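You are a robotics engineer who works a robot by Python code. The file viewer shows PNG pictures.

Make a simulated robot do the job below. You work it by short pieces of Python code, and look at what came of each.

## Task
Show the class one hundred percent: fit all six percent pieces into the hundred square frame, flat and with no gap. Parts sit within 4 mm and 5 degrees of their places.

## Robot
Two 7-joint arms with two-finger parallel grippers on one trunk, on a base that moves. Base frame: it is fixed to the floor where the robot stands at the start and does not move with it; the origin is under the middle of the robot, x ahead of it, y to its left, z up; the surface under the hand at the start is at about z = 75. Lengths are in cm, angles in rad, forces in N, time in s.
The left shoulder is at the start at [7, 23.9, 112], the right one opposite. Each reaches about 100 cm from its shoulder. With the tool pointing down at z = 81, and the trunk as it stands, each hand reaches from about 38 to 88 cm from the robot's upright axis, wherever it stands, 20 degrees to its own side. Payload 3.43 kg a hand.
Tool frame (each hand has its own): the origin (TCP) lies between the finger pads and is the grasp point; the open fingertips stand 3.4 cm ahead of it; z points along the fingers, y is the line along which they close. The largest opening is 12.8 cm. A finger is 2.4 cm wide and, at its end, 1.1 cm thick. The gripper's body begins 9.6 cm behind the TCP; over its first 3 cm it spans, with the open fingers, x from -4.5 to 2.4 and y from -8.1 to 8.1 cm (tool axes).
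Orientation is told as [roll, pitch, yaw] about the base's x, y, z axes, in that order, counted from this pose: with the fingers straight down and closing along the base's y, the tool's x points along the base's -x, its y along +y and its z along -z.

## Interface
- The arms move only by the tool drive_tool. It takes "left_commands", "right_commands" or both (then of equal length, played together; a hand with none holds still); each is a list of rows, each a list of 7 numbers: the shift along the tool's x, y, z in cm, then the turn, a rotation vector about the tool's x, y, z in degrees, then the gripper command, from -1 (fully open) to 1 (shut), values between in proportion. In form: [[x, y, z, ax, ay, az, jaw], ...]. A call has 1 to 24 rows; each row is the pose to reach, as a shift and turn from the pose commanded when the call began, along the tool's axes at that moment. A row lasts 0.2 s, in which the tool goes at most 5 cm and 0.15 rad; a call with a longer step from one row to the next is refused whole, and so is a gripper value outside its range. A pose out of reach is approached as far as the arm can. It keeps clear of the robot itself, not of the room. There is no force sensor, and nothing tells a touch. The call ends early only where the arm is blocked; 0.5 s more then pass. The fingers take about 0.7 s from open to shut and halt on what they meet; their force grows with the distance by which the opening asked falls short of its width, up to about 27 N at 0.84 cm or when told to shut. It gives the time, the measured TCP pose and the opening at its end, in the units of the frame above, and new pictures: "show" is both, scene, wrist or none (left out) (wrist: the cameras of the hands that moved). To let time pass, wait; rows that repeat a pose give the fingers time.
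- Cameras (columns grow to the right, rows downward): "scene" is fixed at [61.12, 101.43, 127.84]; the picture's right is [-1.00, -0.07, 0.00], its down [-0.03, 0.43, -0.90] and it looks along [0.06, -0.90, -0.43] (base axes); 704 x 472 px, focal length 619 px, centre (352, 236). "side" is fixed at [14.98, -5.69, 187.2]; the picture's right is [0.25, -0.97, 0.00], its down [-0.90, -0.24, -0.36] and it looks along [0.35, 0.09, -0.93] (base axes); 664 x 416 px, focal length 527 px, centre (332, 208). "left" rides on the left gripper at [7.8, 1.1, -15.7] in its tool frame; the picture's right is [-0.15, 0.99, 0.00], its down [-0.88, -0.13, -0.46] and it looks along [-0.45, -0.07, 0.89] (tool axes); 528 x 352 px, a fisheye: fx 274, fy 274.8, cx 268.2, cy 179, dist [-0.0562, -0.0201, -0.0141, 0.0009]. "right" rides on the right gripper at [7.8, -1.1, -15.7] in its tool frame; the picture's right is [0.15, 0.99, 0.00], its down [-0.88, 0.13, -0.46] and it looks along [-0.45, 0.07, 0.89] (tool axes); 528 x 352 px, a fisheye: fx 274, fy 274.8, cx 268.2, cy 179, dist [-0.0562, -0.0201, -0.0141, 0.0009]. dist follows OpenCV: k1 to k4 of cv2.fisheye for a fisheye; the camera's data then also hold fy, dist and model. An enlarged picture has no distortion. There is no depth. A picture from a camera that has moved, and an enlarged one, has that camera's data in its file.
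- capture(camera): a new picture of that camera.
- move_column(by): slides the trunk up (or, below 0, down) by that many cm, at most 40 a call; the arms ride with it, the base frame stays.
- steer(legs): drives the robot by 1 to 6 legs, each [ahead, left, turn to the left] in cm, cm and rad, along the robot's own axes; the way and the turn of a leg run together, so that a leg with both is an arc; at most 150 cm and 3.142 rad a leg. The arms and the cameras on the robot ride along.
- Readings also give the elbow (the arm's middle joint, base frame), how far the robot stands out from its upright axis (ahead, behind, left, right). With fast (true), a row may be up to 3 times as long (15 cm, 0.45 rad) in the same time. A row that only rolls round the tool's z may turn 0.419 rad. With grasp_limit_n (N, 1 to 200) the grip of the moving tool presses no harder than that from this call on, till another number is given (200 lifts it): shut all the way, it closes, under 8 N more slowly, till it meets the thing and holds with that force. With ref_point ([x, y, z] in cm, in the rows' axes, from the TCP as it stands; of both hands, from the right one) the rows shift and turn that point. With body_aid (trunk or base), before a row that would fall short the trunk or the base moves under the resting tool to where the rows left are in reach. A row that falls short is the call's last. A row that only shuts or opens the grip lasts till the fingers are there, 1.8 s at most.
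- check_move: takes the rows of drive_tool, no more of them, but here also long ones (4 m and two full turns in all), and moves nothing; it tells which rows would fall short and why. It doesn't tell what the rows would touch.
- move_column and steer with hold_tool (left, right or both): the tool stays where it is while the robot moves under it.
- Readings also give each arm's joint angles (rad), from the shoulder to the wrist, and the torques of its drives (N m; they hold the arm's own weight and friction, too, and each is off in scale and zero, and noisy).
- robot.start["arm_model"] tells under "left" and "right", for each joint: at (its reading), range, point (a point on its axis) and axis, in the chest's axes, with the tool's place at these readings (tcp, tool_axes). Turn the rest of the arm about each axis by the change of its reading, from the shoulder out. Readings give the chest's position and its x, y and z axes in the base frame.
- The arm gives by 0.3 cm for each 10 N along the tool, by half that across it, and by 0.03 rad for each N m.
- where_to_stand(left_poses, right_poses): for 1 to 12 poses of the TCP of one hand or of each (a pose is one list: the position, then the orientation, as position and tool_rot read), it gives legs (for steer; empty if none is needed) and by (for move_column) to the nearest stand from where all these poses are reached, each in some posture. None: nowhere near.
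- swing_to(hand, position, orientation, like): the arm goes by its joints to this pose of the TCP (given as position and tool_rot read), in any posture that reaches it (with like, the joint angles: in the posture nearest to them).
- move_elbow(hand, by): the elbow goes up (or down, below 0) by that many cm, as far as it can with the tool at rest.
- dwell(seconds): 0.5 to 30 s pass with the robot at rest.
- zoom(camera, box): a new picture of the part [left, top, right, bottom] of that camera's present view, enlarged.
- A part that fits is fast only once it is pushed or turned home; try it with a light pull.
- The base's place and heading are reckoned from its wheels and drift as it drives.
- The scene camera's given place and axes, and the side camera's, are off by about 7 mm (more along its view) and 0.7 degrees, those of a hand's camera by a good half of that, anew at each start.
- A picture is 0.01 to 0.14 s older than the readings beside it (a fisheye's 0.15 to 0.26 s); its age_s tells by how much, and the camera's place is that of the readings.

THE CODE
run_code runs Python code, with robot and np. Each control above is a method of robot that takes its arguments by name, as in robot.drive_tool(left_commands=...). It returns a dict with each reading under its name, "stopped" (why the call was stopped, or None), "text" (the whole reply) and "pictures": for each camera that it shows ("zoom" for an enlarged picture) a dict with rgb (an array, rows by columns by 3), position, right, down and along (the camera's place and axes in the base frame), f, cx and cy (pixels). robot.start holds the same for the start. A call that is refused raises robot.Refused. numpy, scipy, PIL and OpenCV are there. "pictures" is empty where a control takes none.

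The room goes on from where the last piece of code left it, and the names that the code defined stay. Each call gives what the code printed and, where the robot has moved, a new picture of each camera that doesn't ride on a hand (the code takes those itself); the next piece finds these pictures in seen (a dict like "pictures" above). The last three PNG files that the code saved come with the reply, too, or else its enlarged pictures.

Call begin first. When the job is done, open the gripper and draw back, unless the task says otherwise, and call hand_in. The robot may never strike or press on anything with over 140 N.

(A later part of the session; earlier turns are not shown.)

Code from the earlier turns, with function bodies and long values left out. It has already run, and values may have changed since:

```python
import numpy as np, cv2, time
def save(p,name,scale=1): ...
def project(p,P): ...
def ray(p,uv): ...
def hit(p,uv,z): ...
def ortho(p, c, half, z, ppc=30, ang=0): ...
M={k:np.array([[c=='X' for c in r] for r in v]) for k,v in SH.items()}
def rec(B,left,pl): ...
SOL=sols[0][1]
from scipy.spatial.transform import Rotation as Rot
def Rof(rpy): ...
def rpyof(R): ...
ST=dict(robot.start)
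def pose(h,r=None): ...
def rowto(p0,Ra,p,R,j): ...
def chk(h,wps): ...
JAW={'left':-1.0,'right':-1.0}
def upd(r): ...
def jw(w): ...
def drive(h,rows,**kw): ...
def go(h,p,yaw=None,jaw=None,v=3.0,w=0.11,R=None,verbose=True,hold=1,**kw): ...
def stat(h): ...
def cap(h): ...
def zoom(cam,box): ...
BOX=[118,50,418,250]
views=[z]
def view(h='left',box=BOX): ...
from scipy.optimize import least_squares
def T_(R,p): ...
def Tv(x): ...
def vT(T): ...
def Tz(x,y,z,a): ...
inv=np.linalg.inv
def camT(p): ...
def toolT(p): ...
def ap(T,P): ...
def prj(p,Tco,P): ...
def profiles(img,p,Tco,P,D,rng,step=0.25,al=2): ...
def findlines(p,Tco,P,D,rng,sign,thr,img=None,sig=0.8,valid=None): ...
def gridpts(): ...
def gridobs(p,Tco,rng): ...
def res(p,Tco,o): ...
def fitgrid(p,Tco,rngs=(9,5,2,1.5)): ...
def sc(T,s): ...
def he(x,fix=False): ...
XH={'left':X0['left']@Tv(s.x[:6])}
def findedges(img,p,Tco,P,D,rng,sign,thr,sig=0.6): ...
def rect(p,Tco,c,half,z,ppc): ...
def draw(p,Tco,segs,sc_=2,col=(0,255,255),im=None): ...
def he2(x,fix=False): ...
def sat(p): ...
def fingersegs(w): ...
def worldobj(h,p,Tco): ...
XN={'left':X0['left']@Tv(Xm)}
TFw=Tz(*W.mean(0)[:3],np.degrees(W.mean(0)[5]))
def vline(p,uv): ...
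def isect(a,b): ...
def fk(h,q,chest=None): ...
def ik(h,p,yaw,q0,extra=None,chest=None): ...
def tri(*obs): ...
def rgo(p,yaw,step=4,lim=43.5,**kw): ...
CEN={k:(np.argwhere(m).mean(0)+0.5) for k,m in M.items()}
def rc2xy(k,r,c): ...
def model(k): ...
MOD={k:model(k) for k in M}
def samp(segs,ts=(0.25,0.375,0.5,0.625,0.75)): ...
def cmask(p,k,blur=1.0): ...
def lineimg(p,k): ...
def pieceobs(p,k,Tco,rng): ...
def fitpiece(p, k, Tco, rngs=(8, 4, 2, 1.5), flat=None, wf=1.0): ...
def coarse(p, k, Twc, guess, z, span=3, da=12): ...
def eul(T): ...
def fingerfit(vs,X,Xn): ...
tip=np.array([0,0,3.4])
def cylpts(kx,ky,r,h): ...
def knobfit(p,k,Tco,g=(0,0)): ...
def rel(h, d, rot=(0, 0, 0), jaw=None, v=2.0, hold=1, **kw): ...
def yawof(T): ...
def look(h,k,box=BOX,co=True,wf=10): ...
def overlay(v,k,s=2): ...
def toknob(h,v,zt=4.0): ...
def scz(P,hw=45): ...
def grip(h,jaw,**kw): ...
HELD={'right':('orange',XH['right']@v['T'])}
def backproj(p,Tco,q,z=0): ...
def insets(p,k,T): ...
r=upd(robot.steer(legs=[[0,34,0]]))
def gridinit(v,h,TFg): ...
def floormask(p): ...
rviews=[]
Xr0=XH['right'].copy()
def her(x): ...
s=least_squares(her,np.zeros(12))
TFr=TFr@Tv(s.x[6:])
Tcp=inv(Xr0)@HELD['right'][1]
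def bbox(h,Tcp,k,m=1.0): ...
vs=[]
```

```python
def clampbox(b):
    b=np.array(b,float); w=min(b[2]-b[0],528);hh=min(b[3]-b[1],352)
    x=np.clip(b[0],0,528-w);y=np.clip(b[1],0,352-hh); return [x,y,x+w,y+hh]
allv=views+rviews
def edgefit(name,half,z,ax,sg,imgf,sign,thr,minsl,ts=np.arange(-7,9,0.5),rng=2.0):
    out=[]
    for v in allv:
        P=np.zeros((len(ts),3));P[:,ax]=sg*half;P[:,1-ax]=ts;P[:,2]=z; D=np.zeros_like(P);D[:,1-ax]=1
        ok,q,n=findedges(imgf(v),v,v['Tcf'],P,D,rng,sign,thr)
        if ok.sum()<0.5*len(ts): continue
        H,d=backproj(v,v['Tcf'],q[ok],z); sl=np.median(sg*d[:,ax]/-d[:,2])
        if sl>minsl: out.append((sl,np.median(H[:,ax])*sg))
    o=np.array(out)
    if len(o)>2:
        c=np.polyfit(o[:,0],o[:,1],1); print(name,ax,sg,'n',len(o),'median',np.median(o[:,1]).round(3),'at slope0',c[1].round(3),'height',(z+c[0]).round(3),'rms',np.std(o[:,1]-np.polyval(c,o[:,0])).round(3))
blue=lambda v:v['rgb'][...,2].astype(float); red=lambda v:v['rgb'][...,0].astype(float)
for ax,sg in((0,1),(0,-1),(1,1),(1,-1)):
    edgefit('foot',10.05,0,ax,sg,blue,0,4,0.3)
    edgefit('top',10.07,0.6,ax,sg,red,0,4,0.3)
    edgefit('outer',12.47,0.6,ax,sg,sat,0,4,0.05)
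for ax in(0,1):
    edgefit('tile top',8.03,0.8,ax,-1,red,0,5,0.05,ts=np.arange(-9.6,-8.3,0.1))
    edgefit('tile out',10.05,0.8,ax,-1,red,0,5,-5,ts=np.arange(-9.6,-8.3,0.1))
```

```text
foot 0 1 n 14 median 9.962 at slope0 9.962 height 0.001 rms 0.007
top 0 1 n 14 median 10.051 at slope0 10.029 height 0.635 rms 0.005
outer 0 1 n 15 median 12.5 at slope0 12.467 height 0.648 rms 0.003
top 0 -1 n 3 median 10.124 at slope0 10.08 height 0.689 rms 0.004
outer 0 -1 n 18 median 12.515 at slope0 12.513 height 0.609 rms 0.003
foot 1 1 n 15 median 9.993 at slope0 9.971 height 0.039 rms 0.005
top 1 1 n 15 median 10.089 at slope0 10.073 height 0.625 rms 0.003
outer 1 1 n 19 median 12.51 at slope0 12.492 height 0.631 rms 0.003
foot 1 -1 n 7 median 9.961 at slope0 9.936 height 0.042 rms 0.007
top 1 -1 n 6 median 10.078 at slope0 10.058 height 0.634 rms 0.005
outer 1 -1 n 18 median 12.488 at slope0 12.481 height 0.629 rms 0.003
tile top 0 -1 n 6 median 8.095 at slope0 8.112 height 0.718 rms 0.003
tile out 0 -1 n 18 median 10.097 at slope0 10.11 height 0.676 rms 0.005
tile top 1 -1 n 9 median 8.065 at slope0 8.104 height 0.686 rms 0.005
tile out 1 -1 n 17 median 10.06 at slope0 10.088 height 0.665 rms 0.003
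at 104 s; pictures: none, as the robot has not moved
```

```python
H='right'; FOFF=np.array([-0.023,0.006])
def nominal(k):
    q,r,c=SOL[k]; m=np.rot90(M[k],q); cc=np.argwhere(m).mean(0)+0.5+[r,c]
    return np.array([cc[1]*2-10+FOFF[0],10-cc[0]*2+FOFF[1],90.*q])
NOM={k:nominal(k) for k in M}; print(NOM)
TH=0.8
def target(k,dx=0,dy=0,dz=0,da=0): n=NOM[k]; return Tz(n[0]+dx,n[1]+dy,TH+dz,n[2]+da)
def offs(k,Tfp):
    n=NOM[k]; E=Tfp[:3,:3]@Tz(0,0,0,n[2])[:3,:3].T
    return np.r_[Tfp[:3,3]-[n[0],n[1],TH],np.degrees(Rot.from_matrix(E).as_rotvec())]
def multifit(k,Tcp,ms=(1.0,1.15,1.35)):
    vs=[]
    for m in ms:
        v=zoom(H,clampbox(bbox(H,Tcp,k,m))); Tcp,o,e=fitpiece(v,k,Tcp,rngs=(8,4,2,1.5) if not vs else (2,1.5)); vs.append((v,o))
    s=least_squares(lambda x:np.concatenate([res(v,Tcp@Tv(x),o) for v,o in vs]),np.zeros(6),loss='cauchy',f_scale=0.25)
    return Tcp@Tv(s.x),len(s.fun),np.median(abs(s.fun)),vs[0][0]
S={'k':'orange'}; S['Tcp'],n,e,_=multifit('orange',Tcp); print(n,e)
def measure(box=BOX,verbose=True,init=False):
    v=view(H,box); k=S['k']; Twc=toolT(v)@XH[H]
    T0=gridinit(v,H,S['TF']) if init else inv(Twc)@S['TF']
    Tcf,o,e=fitgrid(v,T0,(6,3,2,1.5)); v['Tcf']=Tcf; S['v']=v
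    Tp,op,ep=fitpiece(v,k,S['Tcp'],rngs=(3,2,1.5)); slip=vT(inv(S['Tcp'])@Tp)
    S['Tfp']=inv(Tcf)@S['Tcp']; S['Tcf']=Tcf; S['off']=offs(k,S['Tfp']); S['slip']=slip
    if verbose: print('off',np.round(S['off'][:3],3),np.round(S['off'][3:],2),'| grid',len(o[0]),round(e,3),'| slip',np.round(slip[:3],2),np.round(np.degrees(slip[3:]),1),'| F',eul(worldobj(H,v,Tcf))[[0,1,2,5]])
    return S['off']
def moveto(Tfp_t,gain=1.0,v=1.5,n=None,hold=1):
    Ttp=XH[H]@S['Tcp']; D=Ttp@inv(S['Tfp'])@Tfp_t@inv(Ttp); x=vT(D)*gain
    n=n or int(max(1,np.ceil(np.linalg.norm(x[:3])/v),np.ceil(np.linalg.norm(x[3:])/0.1)))
    rows=[list(x[:3]*(i+1)/n)+list(np.degrees(x[3:])*(i+1)/n)+[JAW[H]] for i in range(n)]; rows+=[rows[-1]]*hold
    return drive(H,rows)
def above(k,dx,dy,dz):
    Tt=S['TF']@target(k,dx,dy,dz)@inv(XH[H]@S['Tcp']); return go(H,Tt[:3,3],R=Tt[:3,:3])
S['TF']=Tz(68.605,31.572,76.286,-46.72)
above('orange',-0.3,0.3,4); measure()
for dz in(2.0,1.3,1.3,1.3,1.3):
    moveto(target('orange',-0.2,0.2,dz)); measure()
save(S['v'],'a.png',2)
```

```text
{'orange': array([  7.477,  -5.494, 270.   ]), 'red': array([ -5.35633333,   5.33933333, 180.        ]), 'yellow': array([  6.71033333,   5.53933333, 180.        ]), 'green': array([2.53255556, 0.67266667, 0.        ]), 'purple': array([-0.023, -7.394,  0.   ]), 'blue': array([-5.023, -3.694,  0.   ])}
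138 0.10704733752415685
right t 105.4 [69.41, 22.42, 84.77] [  0.06  -1.09 -50.94] w 1.28 elb [47.79, -2.05, 118.22] q [1.784, 0.353, -2.007, 1.393, -1.319, 1.262, -1.285] out [76.0, 29.9, 73.4, 44.4]
off [-0.336 -0.04   3.859] [ 0.02 -0.48 -0.07] | grid 383 0.015 | slip [-0.   -0.    0.02] [ 0. -0. -0.] | F [ 68.561  31.601  76.27  -46.76 ]
off [-0.241  0.392  2.051] [ 0.24 -0.07 -0.07] | grid 353 0.014 | slip [-0.   -0.    0.02] [ 0.  -0.1 -0. ] | F [ 68.618  31.618  76.257 -46.78 ]
off [-0.249  0.292  1.33 ] [-0.22  0.25 -0.07] | grid 332 0.014 | slip [-0.   -0.    0.03] [ 0.  -0.1 -0. ] | F [ 68.67   31.623  76.236 -46.74 ]
off [-0.126  0.204  1.323] [-0.21  0.25 -0.07] | grid 337 0.014 | slip [-0.   -0.    0.03] [ 0.1 -0.1 -0. ] | F [ 68.711  31.555  76.306 -46.77 ]
off [-0.186  0.253  1.315] [ 0.08 -0.06 -0.06] | grid 335 0.014 | slip [-0.   -0.    0.02] [ 0.  -0.1  0. ] | F [ 68.6    31.625  76.323 -46.69 ]
off [-0.222  0.163  1.317] [ 0.09 -0.06 -0.07] | grid 331 0.014 | slip [-0.   -0.    0.03] [ 0.1 -0.1 -0. ] | F [ 68.604  31.652  76.218 -46.77 ]
at 112 s; pictures: scene, side, a.png
```

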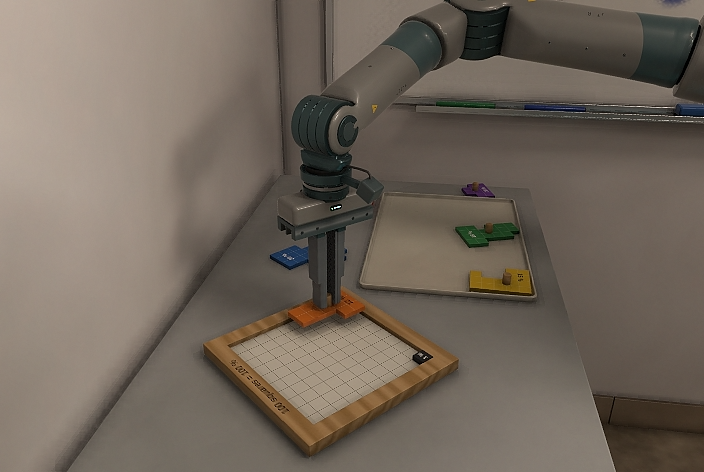

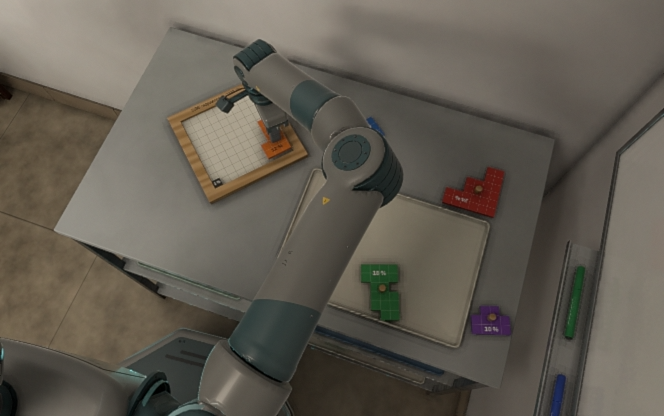

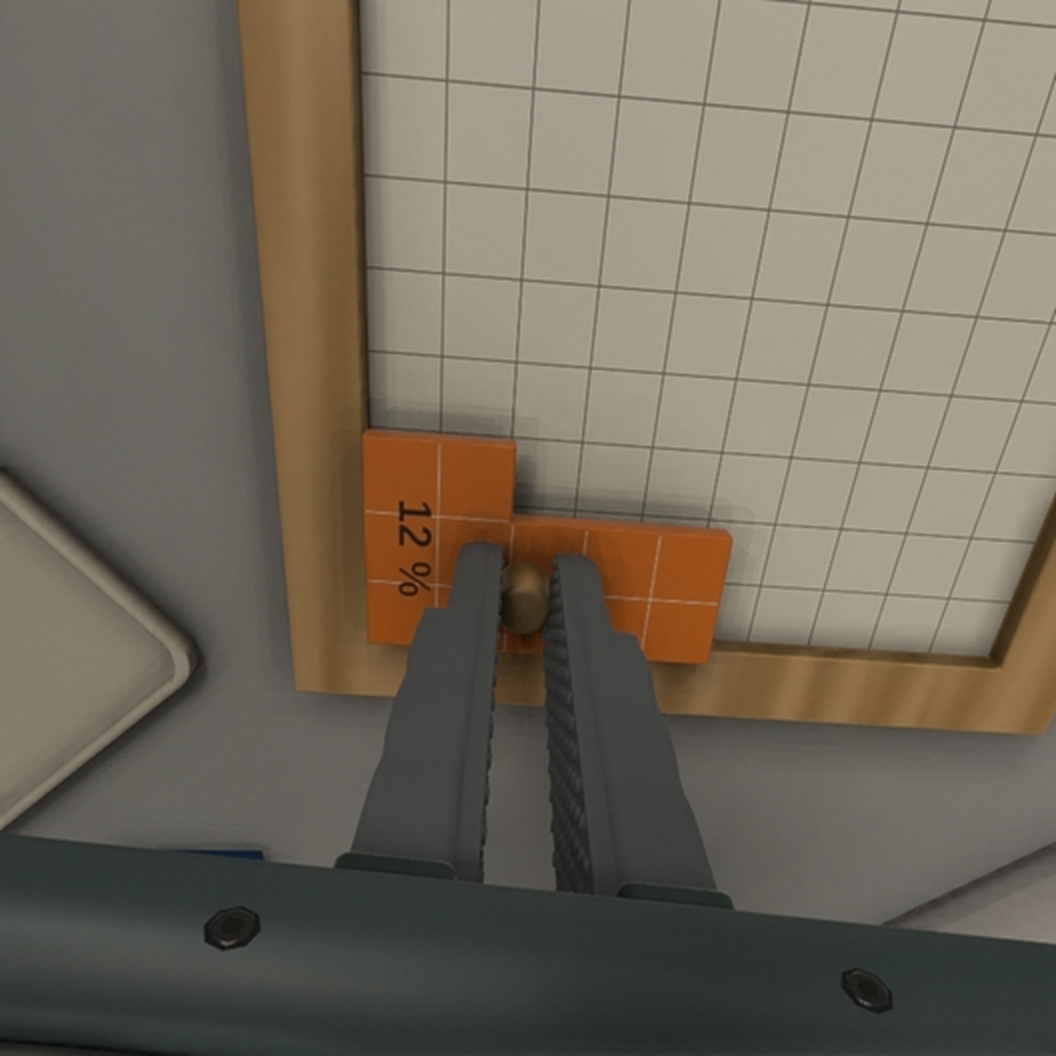

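```python
def shift(d,da=0,n=1,hold=1):
    # shift the piece by d in frame axes, turn about the frame's z at the piece's centre
    T=S['Tfp'].copy(); T[:3,:3]=Tz(0,0,0,da)[:3,:3]@T[:3,:3]; T[:3,3]+=d
    return moveto(T,n=n,hold=hold)
def toward(dx,dy,dz,g=1.0,n=1,yaw=False):
    o=S['off']; shift([(dx-o[0])*g,(dy-o[1])*g,dz-o[2]],-o[5] if yaw else 0,n=n); return measure()
for dz in(1.3,1.0,0.8,0.6,0.4,0.2):
    toward(-0.2,0.2,dz)
save(scz(ap(S['TF'],[7.5,-5.5,1]),45),'b.png',1.5)
```

```text
off [-0.138  0.227  1.313] [ 0.09 -0.06 -0.07] | grid 336 0.014 | slip [-0.   -0.    0.03] [ 0.1 -0.1  0. ] | F [ 68.663  31.619  76.25  -46.74 ]
off [-0.172  0.271  1.056] [ 0.11 -0.07 -0.06] | grid 327 0.013 | slip [-0.   -0.    0.02] [ 0.1 -0.   0. ] | F [ 68.606  31.583  76.323 -46.74 ]
off [-0.212  0.17   0.741] [ 0.1  -0.06 -0.07] | grid 321 0.014 | slip [-0.   -0.    0.03] [ 0.1 -0.1  0. ] | F [ 68.625  31.56   76.303 -46.71 ]
off [-0.263  0.222  0.638] [ 0.1  -0.07 -0.08] | grid 321 0.013 | slip [-0.   -0.    0.03] [ 0.1 -0.1  0. ] | F [ 68.603  31.597  76.298 -46.75 ]
off [-0.16   0.279  0.326] [ 0.09 -0.07 -0.07] | grid 315 0.013 | slip [-0.   -0.    0.03] [ 0.1 -0.1  0. ] | F [ 68.57   31.572  76.281 -46.75 ]
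off [-0.207  0.184  0.216] [ 0.08 -0.06 -0.07] | grid 312 0.011 | slip [-0.   -0.    0.03] [ 0.1 -0.1  0. ] | F [ 68.66   31.671  76.35  -46.78 ]
at 118 s; pictures: scene, side, b.png
```

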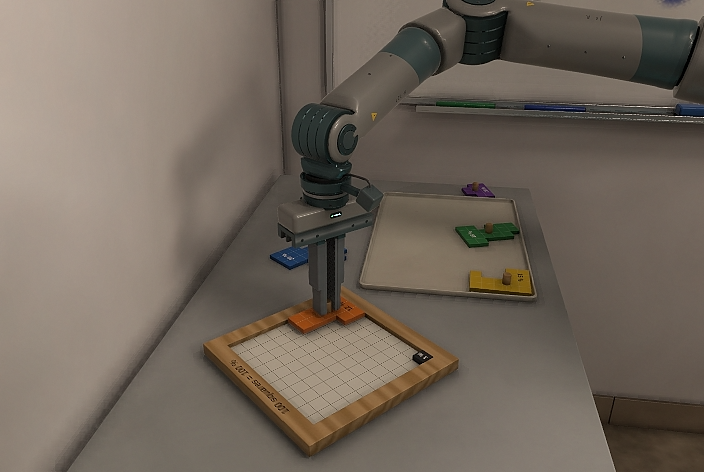

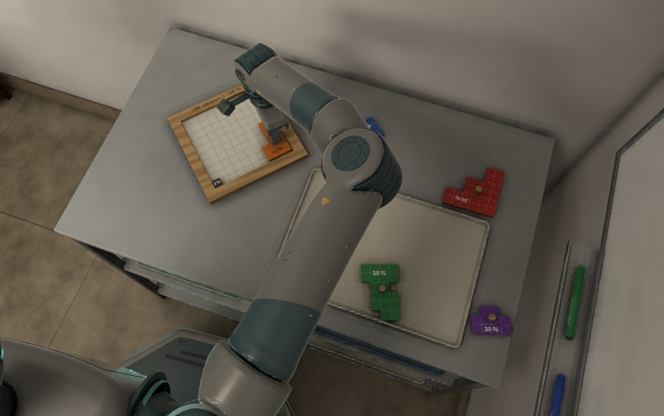

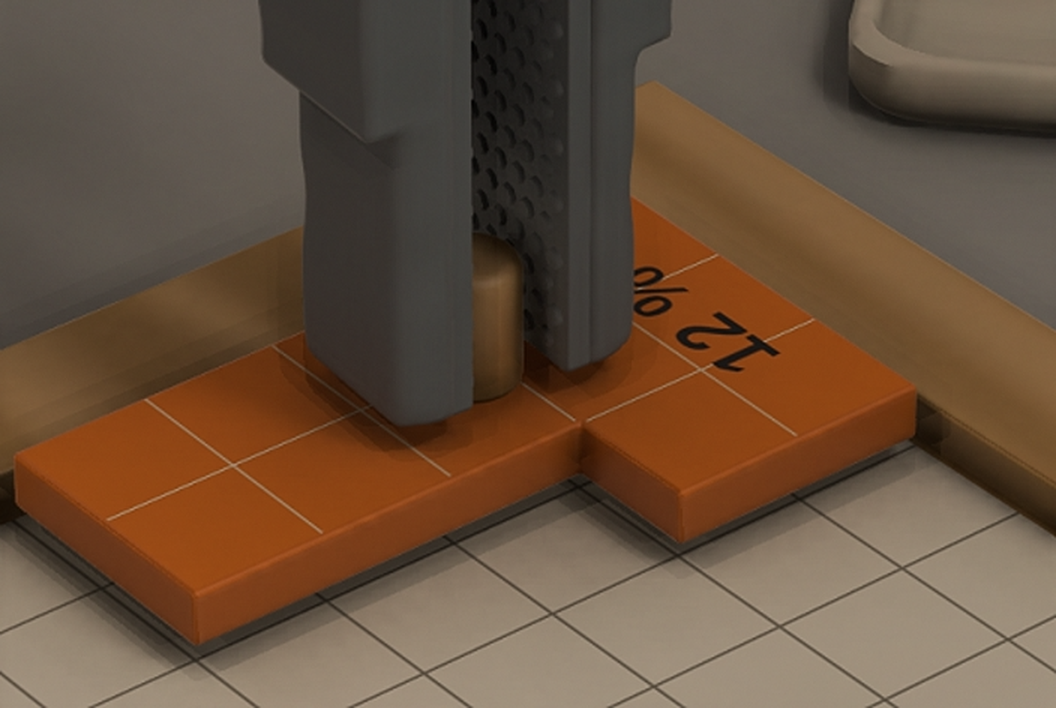

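```python
def step(d,da=0,**kw):
    o=S['off'].copy(); shift(d,da,**kw); measure(verbose=False); print(d,da,'-> moved',np.round(S['off']-o,3),' off',np.round(S['off'][:3],3),'chest z',ST['chest position'][2],ST['trunk travel left (down, up)'])
for i in range(3): step([0,0,0])
for i in range(4): step([-0.03,0,0])
for i in range(4): step([0,0.03,0])
for i in range(3): step([0.03,-0.03,0])
for i in range(3): step([0,0,-0.04])
```

```text
[0, 0, 0] 0 -> moved [ 0.004  0.004  0.004  0.009 -0.002 -0.002]  off [-0.203  0.188  0.22 ] chest z 110.84 [-58.6, 35.4]
[0, 0, 0] 0 -> moved [-0.002  0.001 -0.    -0.001 -0.001  0.002]  off [-0.205  0.189  0.22 ] chest z 110.84 [-58.6, 35.4]
[0, 0, 0] 0 -> moved [ 0.001 -0.001 -0.001  0.003  0.002 -0.   ]  off [-0.204  0.188  0.219] chest z 110.84 [-58.6, 35.4]
[-0.03, 0, 0] 0 -> moved [-0.044 -0.09   0.002 -0.005 -0.013 -0.003]  off [-0.247  0.097  0.22 ] chest z 110.84 [-58.6, 35.4]
[-0.03, 0, 0] 0 -> moved [-0.058  0.05  -0.007  0.001  0.004 -0.001]  off [-0.305  0.147  0.213] chest z 110.84 [-58.6, 35.4]
[-0.03, 0, 0] 0 -> moved [ 0.001 -0.     0.002  0.001 -0.002  0.003]  off [-0.303  0.147  0.216] chest z 110.84 [-58.6, 35.4]
[-0.03, 0, 0] 0 -> moved [ 0.001 -0.001  0.     0.002  0.003 -0.003]  off [-0.302  0.146  0.216] chest z 110.84 [-58.6, 35.4]
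[0, 0.03, 0] 0 -> moved [-0.001  0.001  0.001  0.001 -0.004  0.001]  off [-0.303  0.147  0.216] chest z 110.84 [-58.6, 35.4]
[0, 0.03, 0] 0 -> moved [ 0.012  0.09  -0.001 -0.008  0.01   0.007]  off [-0.291  0.237  0.216] chest z 110.84 [-58.6, 35.4]
[0, 0.03, 0] 0 -> moved [ 0.005 -0.     0.003  0.002 -0.007 -0.005]  off [-0.286  0.236  0.219] chest z 110.84 [-58.6, 35.4]
[0, 0.03, 0] 0 -> moved [ 0.091  0.063 -0.009  0.001  0.003 -0.005]  off [-0.195  0.299  0.21 ] chest z 110.84 [-58.6, 35.4]
[0.03, -0.03, 0] 0 -> moved [-0.006  0.001  0.003  0.005 -0.005  0.007]  off [-0.201  0.3    0.213] chest z 110.84 [-58.6, 35.4]
[0.03, -0.03, 0] 0 -> moved [ 0.002 -0.002 -0.002 -0.002  0.004 -0.003]  off [-0.2    0.298  0.211] chest z 110.84 [-58.6, 35.4]
[0.03, -0.03, 0] 0 -> moved [ 0.059 -0.138 -0.015 -0.005  0.004 -0.002]  off [-0.14   0.159  0.196] chest z 110.84 [-58.6, 35.4]
[0, 0, -0.04] 0 -> moved [-0.124 -0.026 -0.002  0.005 -0.009  0.004]  off [-0.265  0.134  0.194] chest z 110.84 [-58.6, 35.4]
[0, 0, -0.04] 0 -> moved [ 0.005 -0.002 -0.004 -0.001  0.006 -0.002]  off [-0.259  0.132  0.19 ] chest z 110.84 [-58.6, 35.4]
[0, 0, -0.04] 0 -> moved [ 0.033  0.065 -0.01   0.005  0.001  0.005]  off [-0.226  0.197  0.181] chest z 110.84 [-58.6, 35.4]
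at 136 s; pictures: scene, side, 240_zoom.png, 243_zoom.png, 246_zoom.png
```

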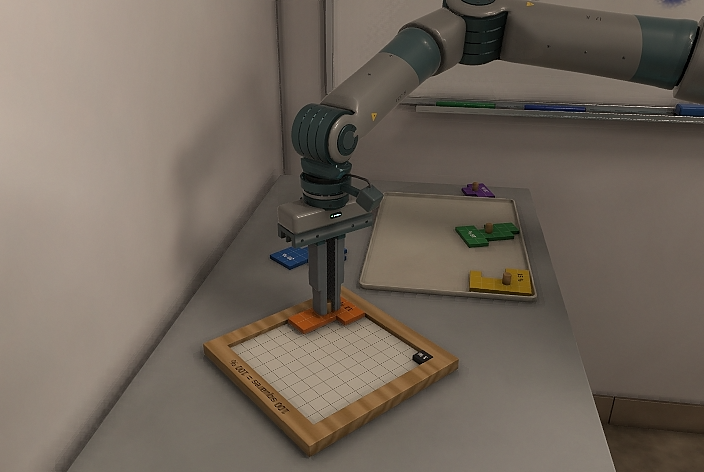

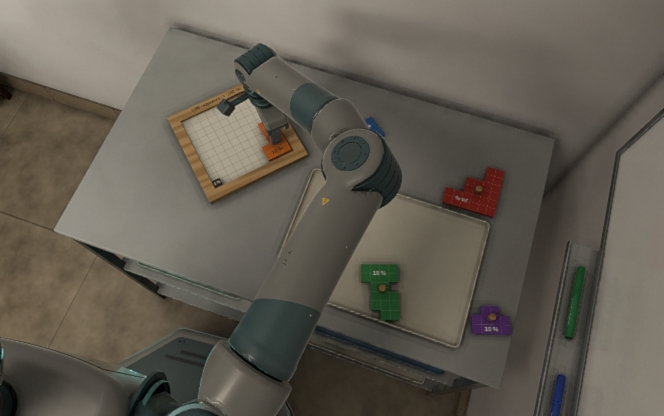

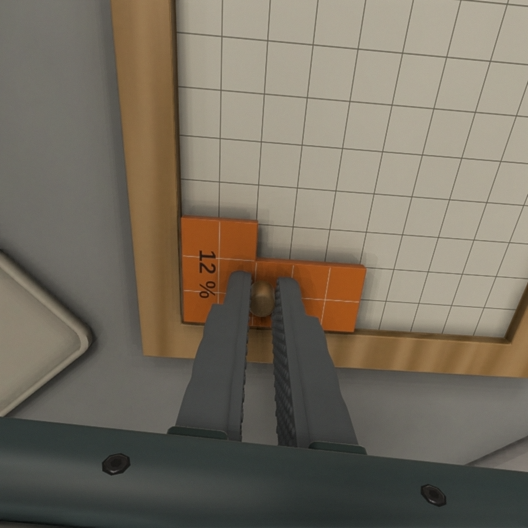

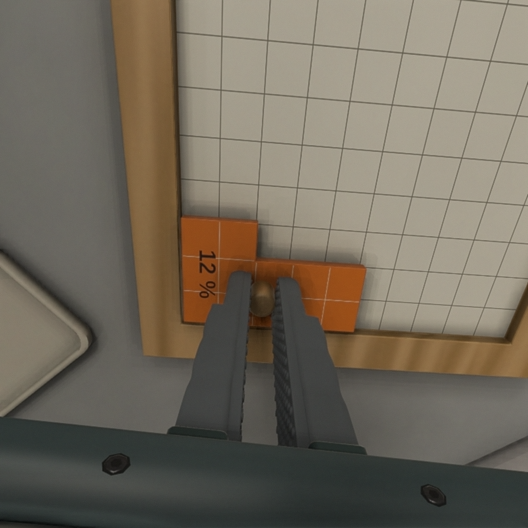

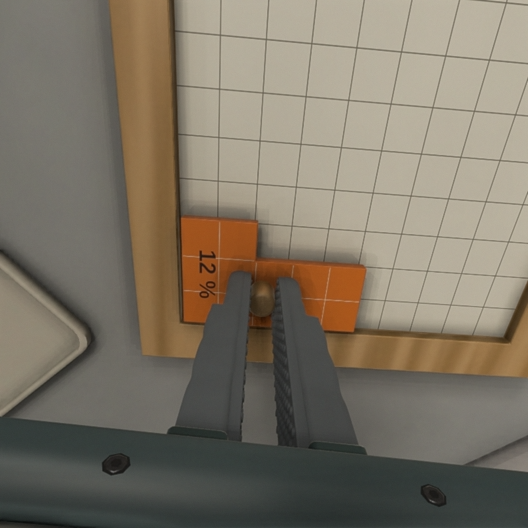

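```python
def col(dz):
    o=S['off'].copy(); r=upd(robot.move_column(by=float(dz)))
    if r['stopped']: print('STOPPED',r['stopped'])
    measure(verbose=False); print('column',round(dz,3),'-> moved',np.round(S['off']-o,3),' off',np.round(S['off'],3),'slip',np.round(S['slip'][:3],2),np.round(np.degrees(S['slip'][3:]),1))
col(0.8); col(-0.3); col(-0.5); col(-0.1)
save(S['v'],'a.png',1)
```

```text
column 0.8 -> moved [-0.025  0.041  0.727 -0.015  0.011 -0.002]  off [-0.252  0.238  0.907  0.08  -0.052 -0.069] slip [-0.   -0.    0.03] [ 0.1 -0.1  0.1]
column -0.3 -> moved [ 0.034 -0.014 -0.289  0.013 -0.024 -0.006]  off [-0.217  0.224  0.618  0.093 -0.076 -0.075] slip [-0.   -0.    0.02] [ 0.1 -0.1  0.1]
column -0.5 -> moved [-0.001 -0.02  -0.478 -0.002  0.     0.002]  off [-0.218  0.204  0.14   0.091 -0.075 -0.073] slip [-0.   -0.    0.02] [ 0.1 -0.1  0.1]
column -0.1 -> moved [ 0.011 -0.011 -0.094  0.017  0.008  0.004]  off [-0.206  0.193  0.046  0.108 -0.067 -0.069] slip [-0.   -0.    0.02] [ 0.1 -0.1  0.1]
at 141 s; pictures: scene, side, a.png
```

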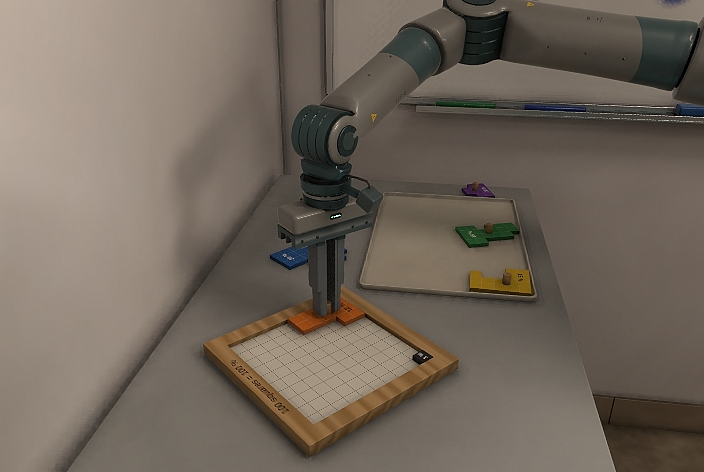

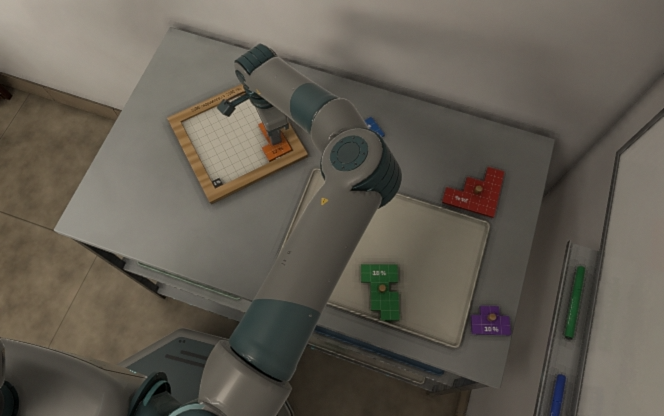

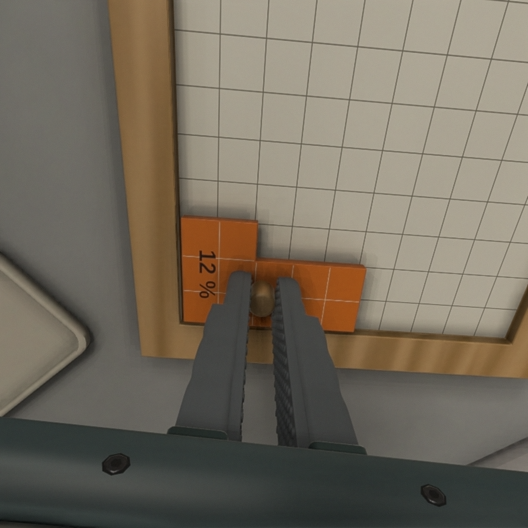

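```python
for d in([0.12,-0.1,0],[0.08,-0.08,0],[0.06,-0.06,0],[0.05,-0.05,0]):
    shift(d); measure()
save(zoom(H,clampbox(bbox(H,S['Tcp'],'orange',1.15))),'a.png',2)
```

```text
off [-0.096  0.108  0.026] [ 0.09 -0.06 -0.07] | grid 308 0.013 | slip [-0.   -0.    0.03] [ 0.1 -0.2  0.1] | F [ 68.555  31.591  76.347 -46.74 ]
off [0.005 0.026 0.024] [ 0.09 -0.06 -0.07] | grid 304 0.012 | slip [-0.   -0.    0.03] [ 0.  -0.1  0.1] | F [ 68.552  31.545  76.267 -46.75 ]
off [ 0.104 -0.055  0.02 ] [ 0.09 -0.07 -0.07] | grid 302 0.015 | slip [-0.   -0.    0.03] [ 0.1 -0.2  0.1] | F [ 68.573  31.556  76.267 -46.79 ]
off [ 0.128 -0.071  0.015] [ 0.08 -0.07 -0.07] | grid 302 0.012 | slip [-0.   -0.    0.03] [ 0.1 -0.2  0.1] | F [ 68.569  31.558  76.266 -46.79 ]
at 145 s; pictures: scene, side, a.png
```

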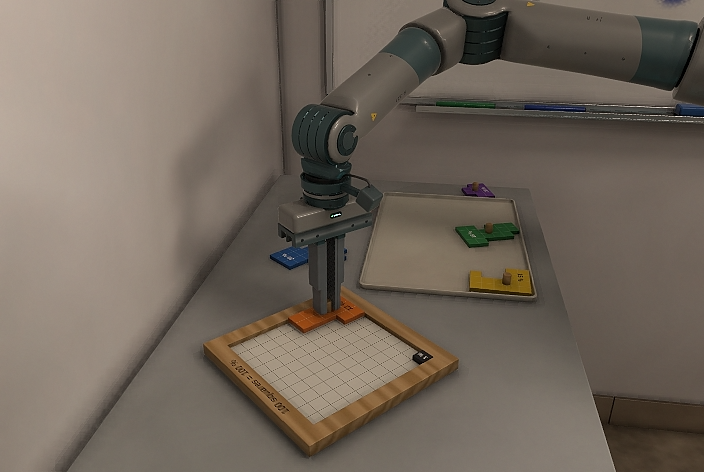

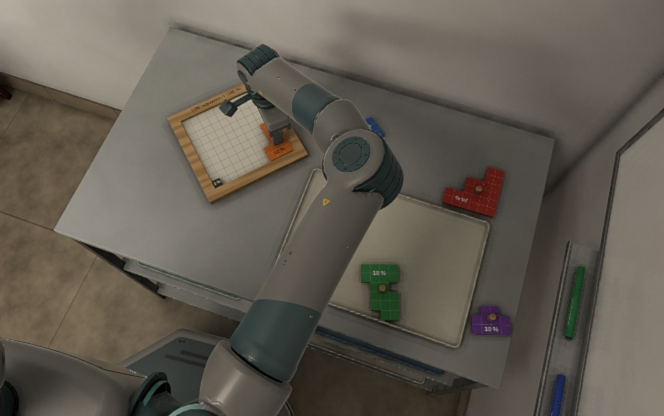

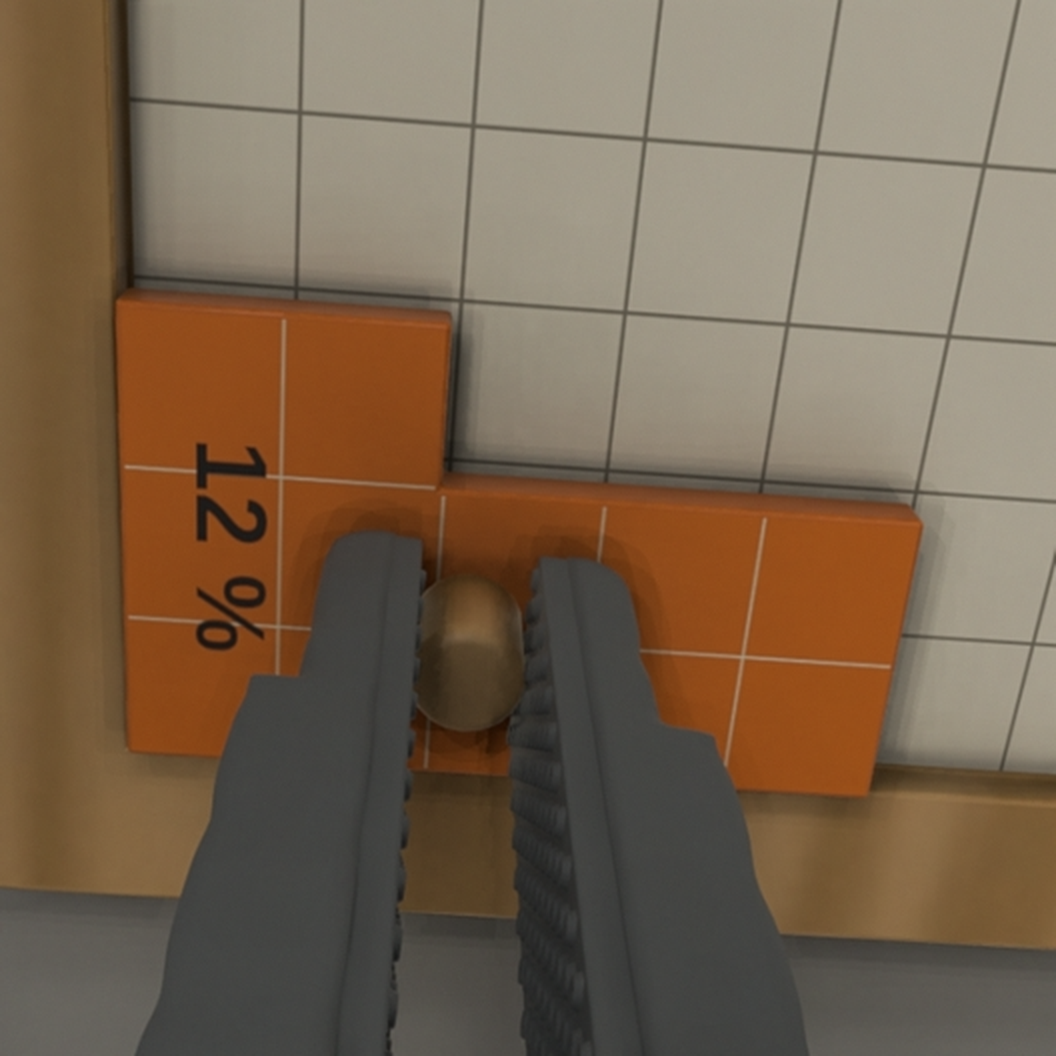

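```python
col(-0.05)
PF={}
def release(k):
    grip(H,jw(1.7)); grip(H,jw(3.0)); PF[k]=S['Tfp'].copy()
    rel(H,(0,0,3.5),v=1.2)
def check(ks,box=BOX,fit=None):
    v=view(H,box); Tcf,o,e=(fit or fitgrid)(v,inv(toolT(v)@XH[H])@S['TF'],(6,3,2,1.5)); v['Tcf']=Tcf
    print('frame',eul(worldobj(H,v,Tcf)),len(o[0]),round(e,3))
    for k in ks:
        T,o,e=fitpiece(v,k,Tcf@PF[k],rngs=(4,2,1.5)); Tf=inv(Tcf)@T; print('  ',k,'free fit',np.round(offs(k,Tf),3),len(o[0]),round(e,3))
    return v
release('orange'); v=check(['orange']); v=check(['orange'],[268-100,150-100,268+100,150+100]); save(v,'a.png',2)
```

```text
column -0.05 -> moved [ 0.025 -0.013 -0.106  0.008  0.001 -0.007]  off [ 0.153 -0.084 -0.091  0.092 -0.066 -0.076] slip [-0.   -0.    0.02] [ 0.  -0.1  0.1]
frame [ 68.613  31.606  76.244   0.08    0.02  -46.73 ] 344 0.014
   orange free fit [ 0.138 -0.07  -0.18   0.093  1.348  0.112] 61 0.069
frame [ 68.613  31.605  76.23    0.08    0.03  -46.72 ] 140 0.008
   orange free fit [ 0.145 -0.07  -0.203  0.161  1.184  0.145] 59 0.04
at 150 s; pictures: scene, side, a.png
```

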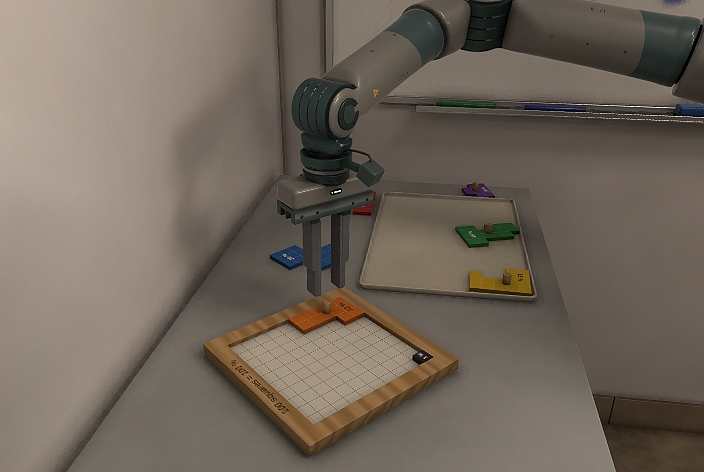

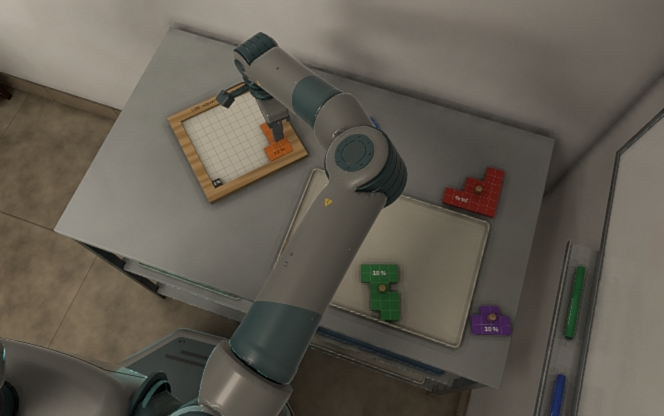

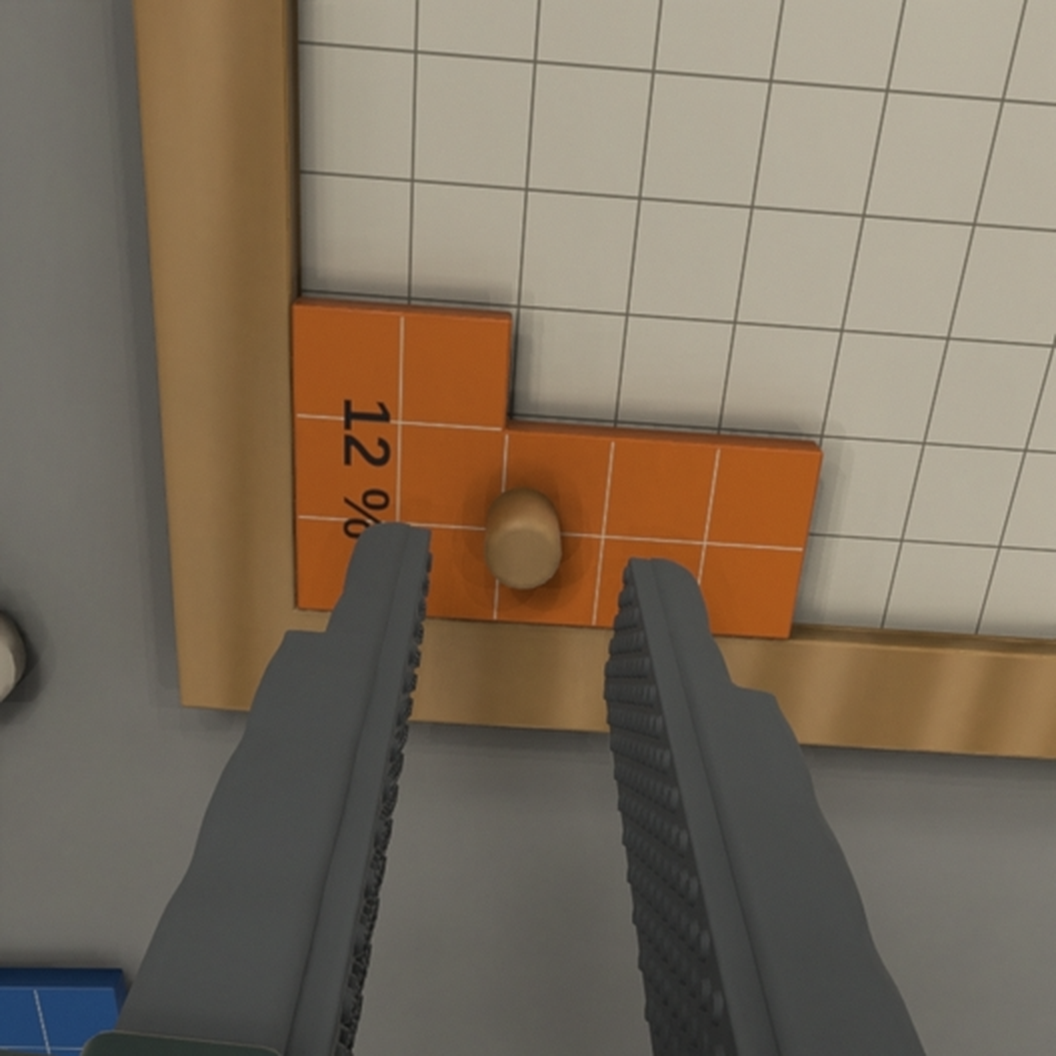

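```python
oviews=[v]
grip(H,jw(9))
for (x,y,zz,rp) in [(68,26,86,(0,0,-50)),(69,25,86,(0,0,0)),(69,25,86,(0,0,-110)),(69,24,86,(0,0,-170)),(72,28,86,(0,0,-140)),(66,22,86,(0,0,-90))]:
    go('right',(x,y,zz),R=Rof(np.radians(rp)),verbose=False)
    v=view(H,[268-125,5,268+125,255]); T,o,e=fitgrid(v,inv(toolT(v)@XH[H])@S['TF'],(6,3,2,1.5)); v['Tcf']=T; oviews.append(v)
    Tp,op,ep=fitpiece(v,'orange',T@PF['orange'],rngs=(4,2,1.5)); v['op']=op; print(len(o[0]),round(e,3),np.round(offs('orange',inv(T)@Tp),3),len(op[0]),round(ep,3))
k='orange'; Tn=target(k,0,0,-TH)
rows=[]
for v in oviews[1:]:
    P,q,n=v['op']; rows.append((v,P,q,n))
def linekey(P):
    gx=P[:,0]/2+CEN[k][1]; gy=-P[:,1]/2+CEN[k][0]
    return [('c',int(round(a))) if abs(a-round(a))<1e-6 else ('r',int(round(b))) for a,b in zip(gx,gy)]
keys=sorted({kk for r in rows for kk in linekey(r[1])}); print(keys)
def f(x):
    out=[]
    for v,P,q,n in rows:
        P=P.copy()
        for i,kk in enumerate(linekey(P)): P[i,0 if kk[0]=='c' else 1]+=x[4+keys.index(kk)]
        out.append(res(v,v['Tcf']@Tn@Tv(np.r_[0,0,x[0],x[1],x[2],x[3]]),(P,q,n)))
    return np.concatenate(out)
s=least_squares(f,np.r_[0.7,np.zeros(3+len(keys))],loss='cauchy',f_scale=0.25); print('top',s.x[0],'rot',np.degrees(s.x[1:4]),dict(zip(keys,s.x[4:].round(3))),np.median(abs(s.fun)))
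Tpo=Tn@Tv(np.r_[0,0,s.x[:4]])
for v in oviews[1:]: insets(v,k,v['Tcf']@Tpo)
```

```text
430 0.013 [ 0.156 -0.081 -0.166 -0.02   1.021  0.102] 69 0.05
395 0.013 [ 0.139 -0.03  -0.23   0.593  1.05   0.287] 72 0.04
417 0.013 [ 0.152 -0.16  -0.257 -0.768  0.661 -0.1  ] 69 0.037
349 0.012 [ 0.054 -0.168 -0.277 -0.819 -0.355  0.201] 68 0.053
399 0.018 [ 0.124 -0.288 -0.378 -1.011  0.219 -0.029] 65 0.042
351 0.014 [ 0.142 -0.091 -0.182 -0.237  0.986  0.025] 71 0.04
[('c', 1), ('c', 2), ('c', 3), ('c', 4), ('r', 1), ('r', 2)]
top 0.8049397379713757 rot [-0.02761587 -0.00282134  0.09640068] {('c', 1): np.float64(0.102), ('c', 2): np.float64(0.09), ('c', 3): np.float64(0.074), ('c', 4): np.float64(0.061), ('r', 1): np.float64(0.064), ('r', 2): np.float64(0.097)} 0.023780814024376505
   orange [1, 0, 0] slope 0.21 off [-0.042 -0.027  0.005] 15
   orange [-1, 0, 0] slope 0.19 off [-0.141 -0.135 -0.111] 15
   orange [0, 1, 0] slope 0.59 off [-0.042 -0.04  -0.038] 25
   orange [0, -1, 0] slope -0.42 off [-0.083  0.158  0.173] 25
   orange [1, 0, 0] slope -0.03 off [-0.005 -0.002  0.   ] 15
   orange [-1, 0, 0] slope 0.44 off [-0.16  -0.154 -0.14 ] 15
   orange [0, 1, 0] slope 0.39 off [-0.033 -0.03  -0.028] 25
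   orange [0, -1, 0] slope -0.22 off [-0.066 -0.047 -0.033] 25
   orange [1, 0, 0] slope 0.5 off [-0.037 -0.033 -0.029] 15
   orange [-1, 0, 0] slope -0.1 off [-0.097 -0.094 -0.093] 15
   orange [0, 1, 0] slope 0.39 off [-0.029 -0.027 -0.025] 25
   orange [0, -1, 0] slope -0.23 off [-0.066 -0.054 -0.034] 25
   orange [1, 0, 0] slope 0.51 off [-0.035 -0.032 -0.031] 15
   orange [-1, 0, 0] slope -0.1 off [-0.094 -0.093 -0.083] 15
   orange [0, 1, 0] slope 0.03 off [-0.017 -0.014 -0.012] 25
   orange [0, -1, 0] slope 0.13 off [-0.133 -0.126 -0.126] 25
   orange [1, 0, 0] slope 0.74 off [-0.047 -0.045 -0.039] 15
   orange [-1, 0, 0] slope -0.33 off [-0.095 -0.092 -0.087] 15
   orange [0, 1, 0] slope 0.23 off [-0.027 -0.026 -0.024] 25
   orange [0, -1, 0] slope -0.07 off [-0.121 -0.096 -0.094] 25
   orange [1, 0, 0] slope 0.26 off [-0.027 -0.024 -0.022] 15
   orange [-1, 0, 0] slope 0.15 off [-0.133 -0.127 -0.097] 15
   orange [0, 1, 0] slope 0.47 off [-0.034 -0.031 -0.029] 25
   orange [0, -1, 0] slope -0.3 off [-0.059 -0.047  0.067] 25
at 168 s; pictures: scene, side, 298_zoom.png, 301_zoom.png, 304_zoom.png
```

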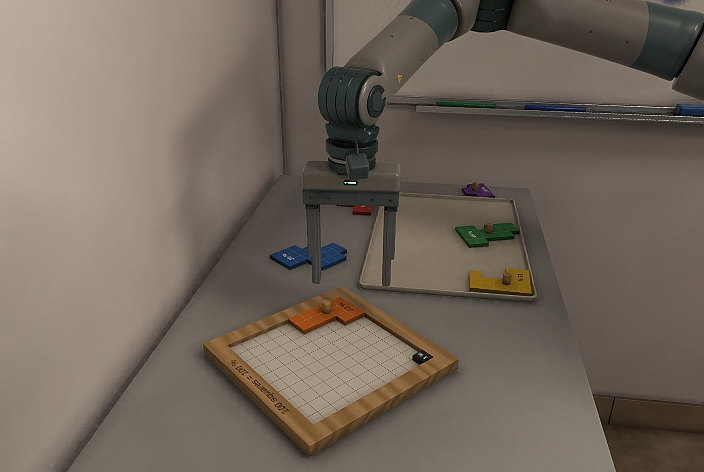

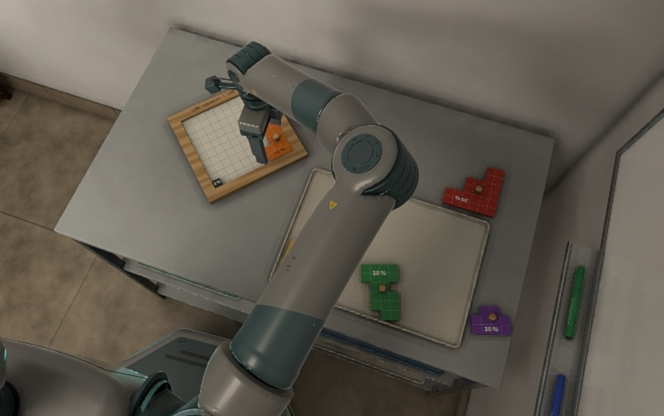

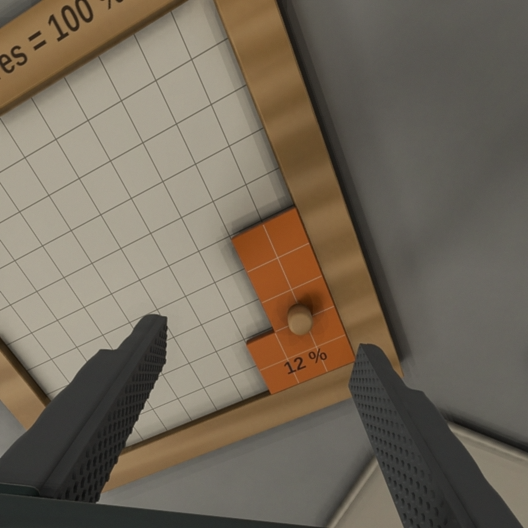

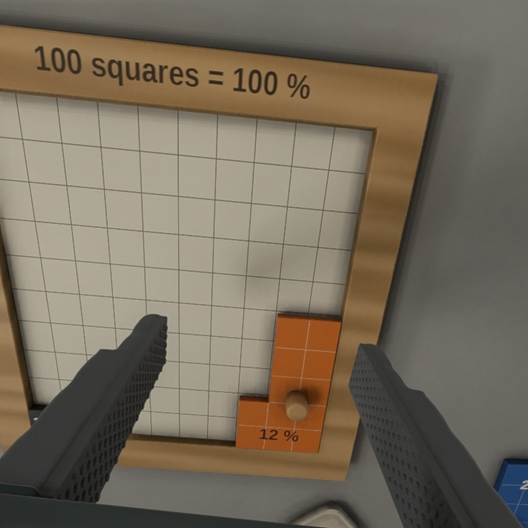

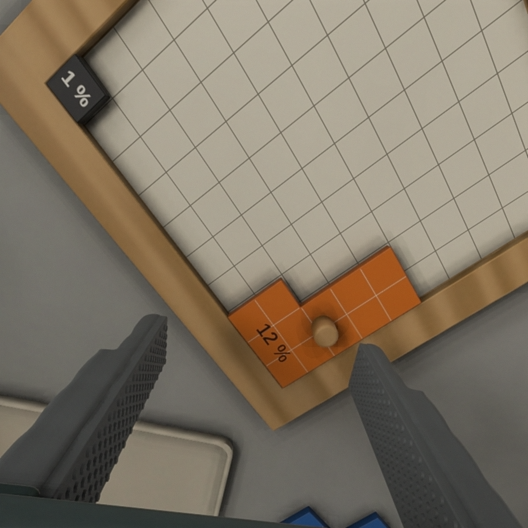

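```python
MOD0={k:model(k) for k in M}; DEL=0.06; BEV=0.06
def lkeys(k,P):
    gx=P[:,0]/2+CEN[k][1]; gy=-P[:,1]/2+CEN[k][0]
    return [('c',int(round(a))) if abs(a-round(a))<abs(b-round(b)) else ('r',int(round(b))) for a,b in zip(gx,gy)]
def edgeobs(v,k,T,rng=3,bottom=True):
    P,D,N=samp(MOD0[k][1]); C=inv(T)[:3,3]; m=((P-C)*N).sum(1)/C[2]; am=abs(m)
    P=P+N*(-DEL-BEV+BEV*np.sqrt(1+m*m)-BEV*am)[:,None]; P[m<0,2]=-TH
    a=v['rgb'].astype(float); img=a.max(2)-a.min(2)
    ok,q,n=findedges(img,v,T,P,D,rng,0,4); ok&=(m>0.02)|((m<-0.05)&bottom)
    mk=cmask(v,k); qi=np.round(prj(v,T,P*[1,1,0]-0.3*N)).astype(int).clip(0,[mk.shape[1]-1,mk.shape[0]-1]); ok&=mk[qi[:,1],qi[:,0]]
    return P[ok],q[ok],n[ok]
def calib(k,vs,bottom=False,apply=True):
    # vs: list of (view, Tcp, up vector in camera axes)
    keys=sorted(set(lkeys(k,samp(MOD0[k][0])[0]))); MOD[k]=MOD0[k]; data=[]
    for v,T,up in vs:
        T,o,e=fitpiece(v,k,T,rngs=(4,2,2),flat=up,wf=30); ks=lkeys(k,o[0]); A=np.zeros((len(ks),3,len(keys)))
        for i,kk in enumerate(ks): A[i,0 if kk[0]=='c' else 1,keys.index(kk)]=1
        data.append([v,T,up,o,A,edgeobs(v,k,T,4,bottom)])
    nk=len(keys)
    def f(x):
        out=[x[:nk]*0.5]
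        for i,(v,T,up,o,A,eo) in enumerate(data):
            T2=T@Tv(x[nk+6*i:nk+6*i+6]); out+=[res(v,T2,(o[0]+A@x[:nk],o[1],o[2])),res(v,T2,eo)*0.7,np.repeat((T2[:3,:2].T@up)*60,20)]
        return np.concatenate(out)
    s=least_squares(f,np.zeros(nk+6*len(data)),loss='cauchy',f_scale=0.25); off=dict(zip(keys,s.x[:nk]))
    print(k,' '.join(f'{a}{b}:{x:+.3f}' for (a,b),x in off.items()),'edges',[len(d[5][0]) for d in data],'res',[round(float(np.median(abs(res(d[0],d[1]@Tv(s.x[nk+6*i:nk+6*i+6]),d[5])))),2) for i,d in enumerate(data)])
    L=[]
    for a,b in MOD0[k][0]:
        kk=lkeys(k,np.array([(a+b)/2]))[0]; d=np.zeros(3); d[0 if kk[0]=='c' else 1]=off[kk]; L.append((a+d,b+d))
    if apply: MOD[k]=(L,MOD0[k][1])
    return [d[1]@Tv(s.x[nk+6*i:nk+6*i+6]) for i,d in enumerate(data)]
Ts=calib('orange',[(v,v['Tcf']@PF['orange'],v['Tcf'][:3,2]) for v in oviews[1:]])
for v,T in zip(oviews[1:],Ts): print(np.round(offs('orange',inv(v['Tcf'])@T),3))
def flatfit(v,k,Tcf,Tfp,rngs=(4,2,1.5)):
    for rng in rngs:
        o=pieceobs(v,k,Tcf@Tfp,rng)
        s=least_squares(lambda x:res(v,Tcf@Tfp@Tz(x[0],x[1],0,x[2]),o),np.zeros(3),loss='cauchy',f_scale=max(.25,rng/6)); Tfp=Tfp@Tz(s.x[0],s.x[1],0,s.x[2])
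    return Tfp,o,np.median(abs(s.fun))
for v in oviews: 
    T,o,e=flatfit(v,'orange',v['Tcf'],target('orange')); print('flat',np.round(offs('orange',T),3),round(e,3))
PF['orange']=T
```

```text
orange c1:+0.037 c2:+0.029 c3:+0.016 c4:+0.008 r1:+0.011 r2:+0.040 edges [50, 40, 40, 65, 40, 50] res [0.07, 0.05, 0.04, 0.04, 0.04, 0.05]
[ 0.077 -0.059 -0.046  0.003  0.002  0.115]
[ 0.07  -0.047 -0.053 -0.001 -0.004  0.11 ]
[ 0.068 -0.073 -0.04   0.005  0.001  0.106]
[ 0.05  -0.076 -0.049 -0.005  0.002  0.101]
[ 0.061 -0.087 -0.049 -0.002  0.007  0.098]
[ 0.07  -0.061 -0.038  0.006 -0.002  0.104]
flat [ 0.055 -0.058  0.     0.     0.     0.08 ] 0.088
flat [ 0.056 -0.058  0.     0.     0.     0.111] 0.071
flat [ 0.055 -0.058  0.     0.     0.     0.092] 0.058
flat [ 0.056 -0.062  0.     0.     0.     0.112] 0.05
flat [ 0.054 -0.062  0.     0.     0.     0.107] 0.055
flat [ 0.055 -0.062  0.     0.     0.     0.108] 0.045
flat [ 0.056 -0.06   0.     0.     0.     0.096] 0.053
at 168 s; pictures: none, as the robot has not moved
```

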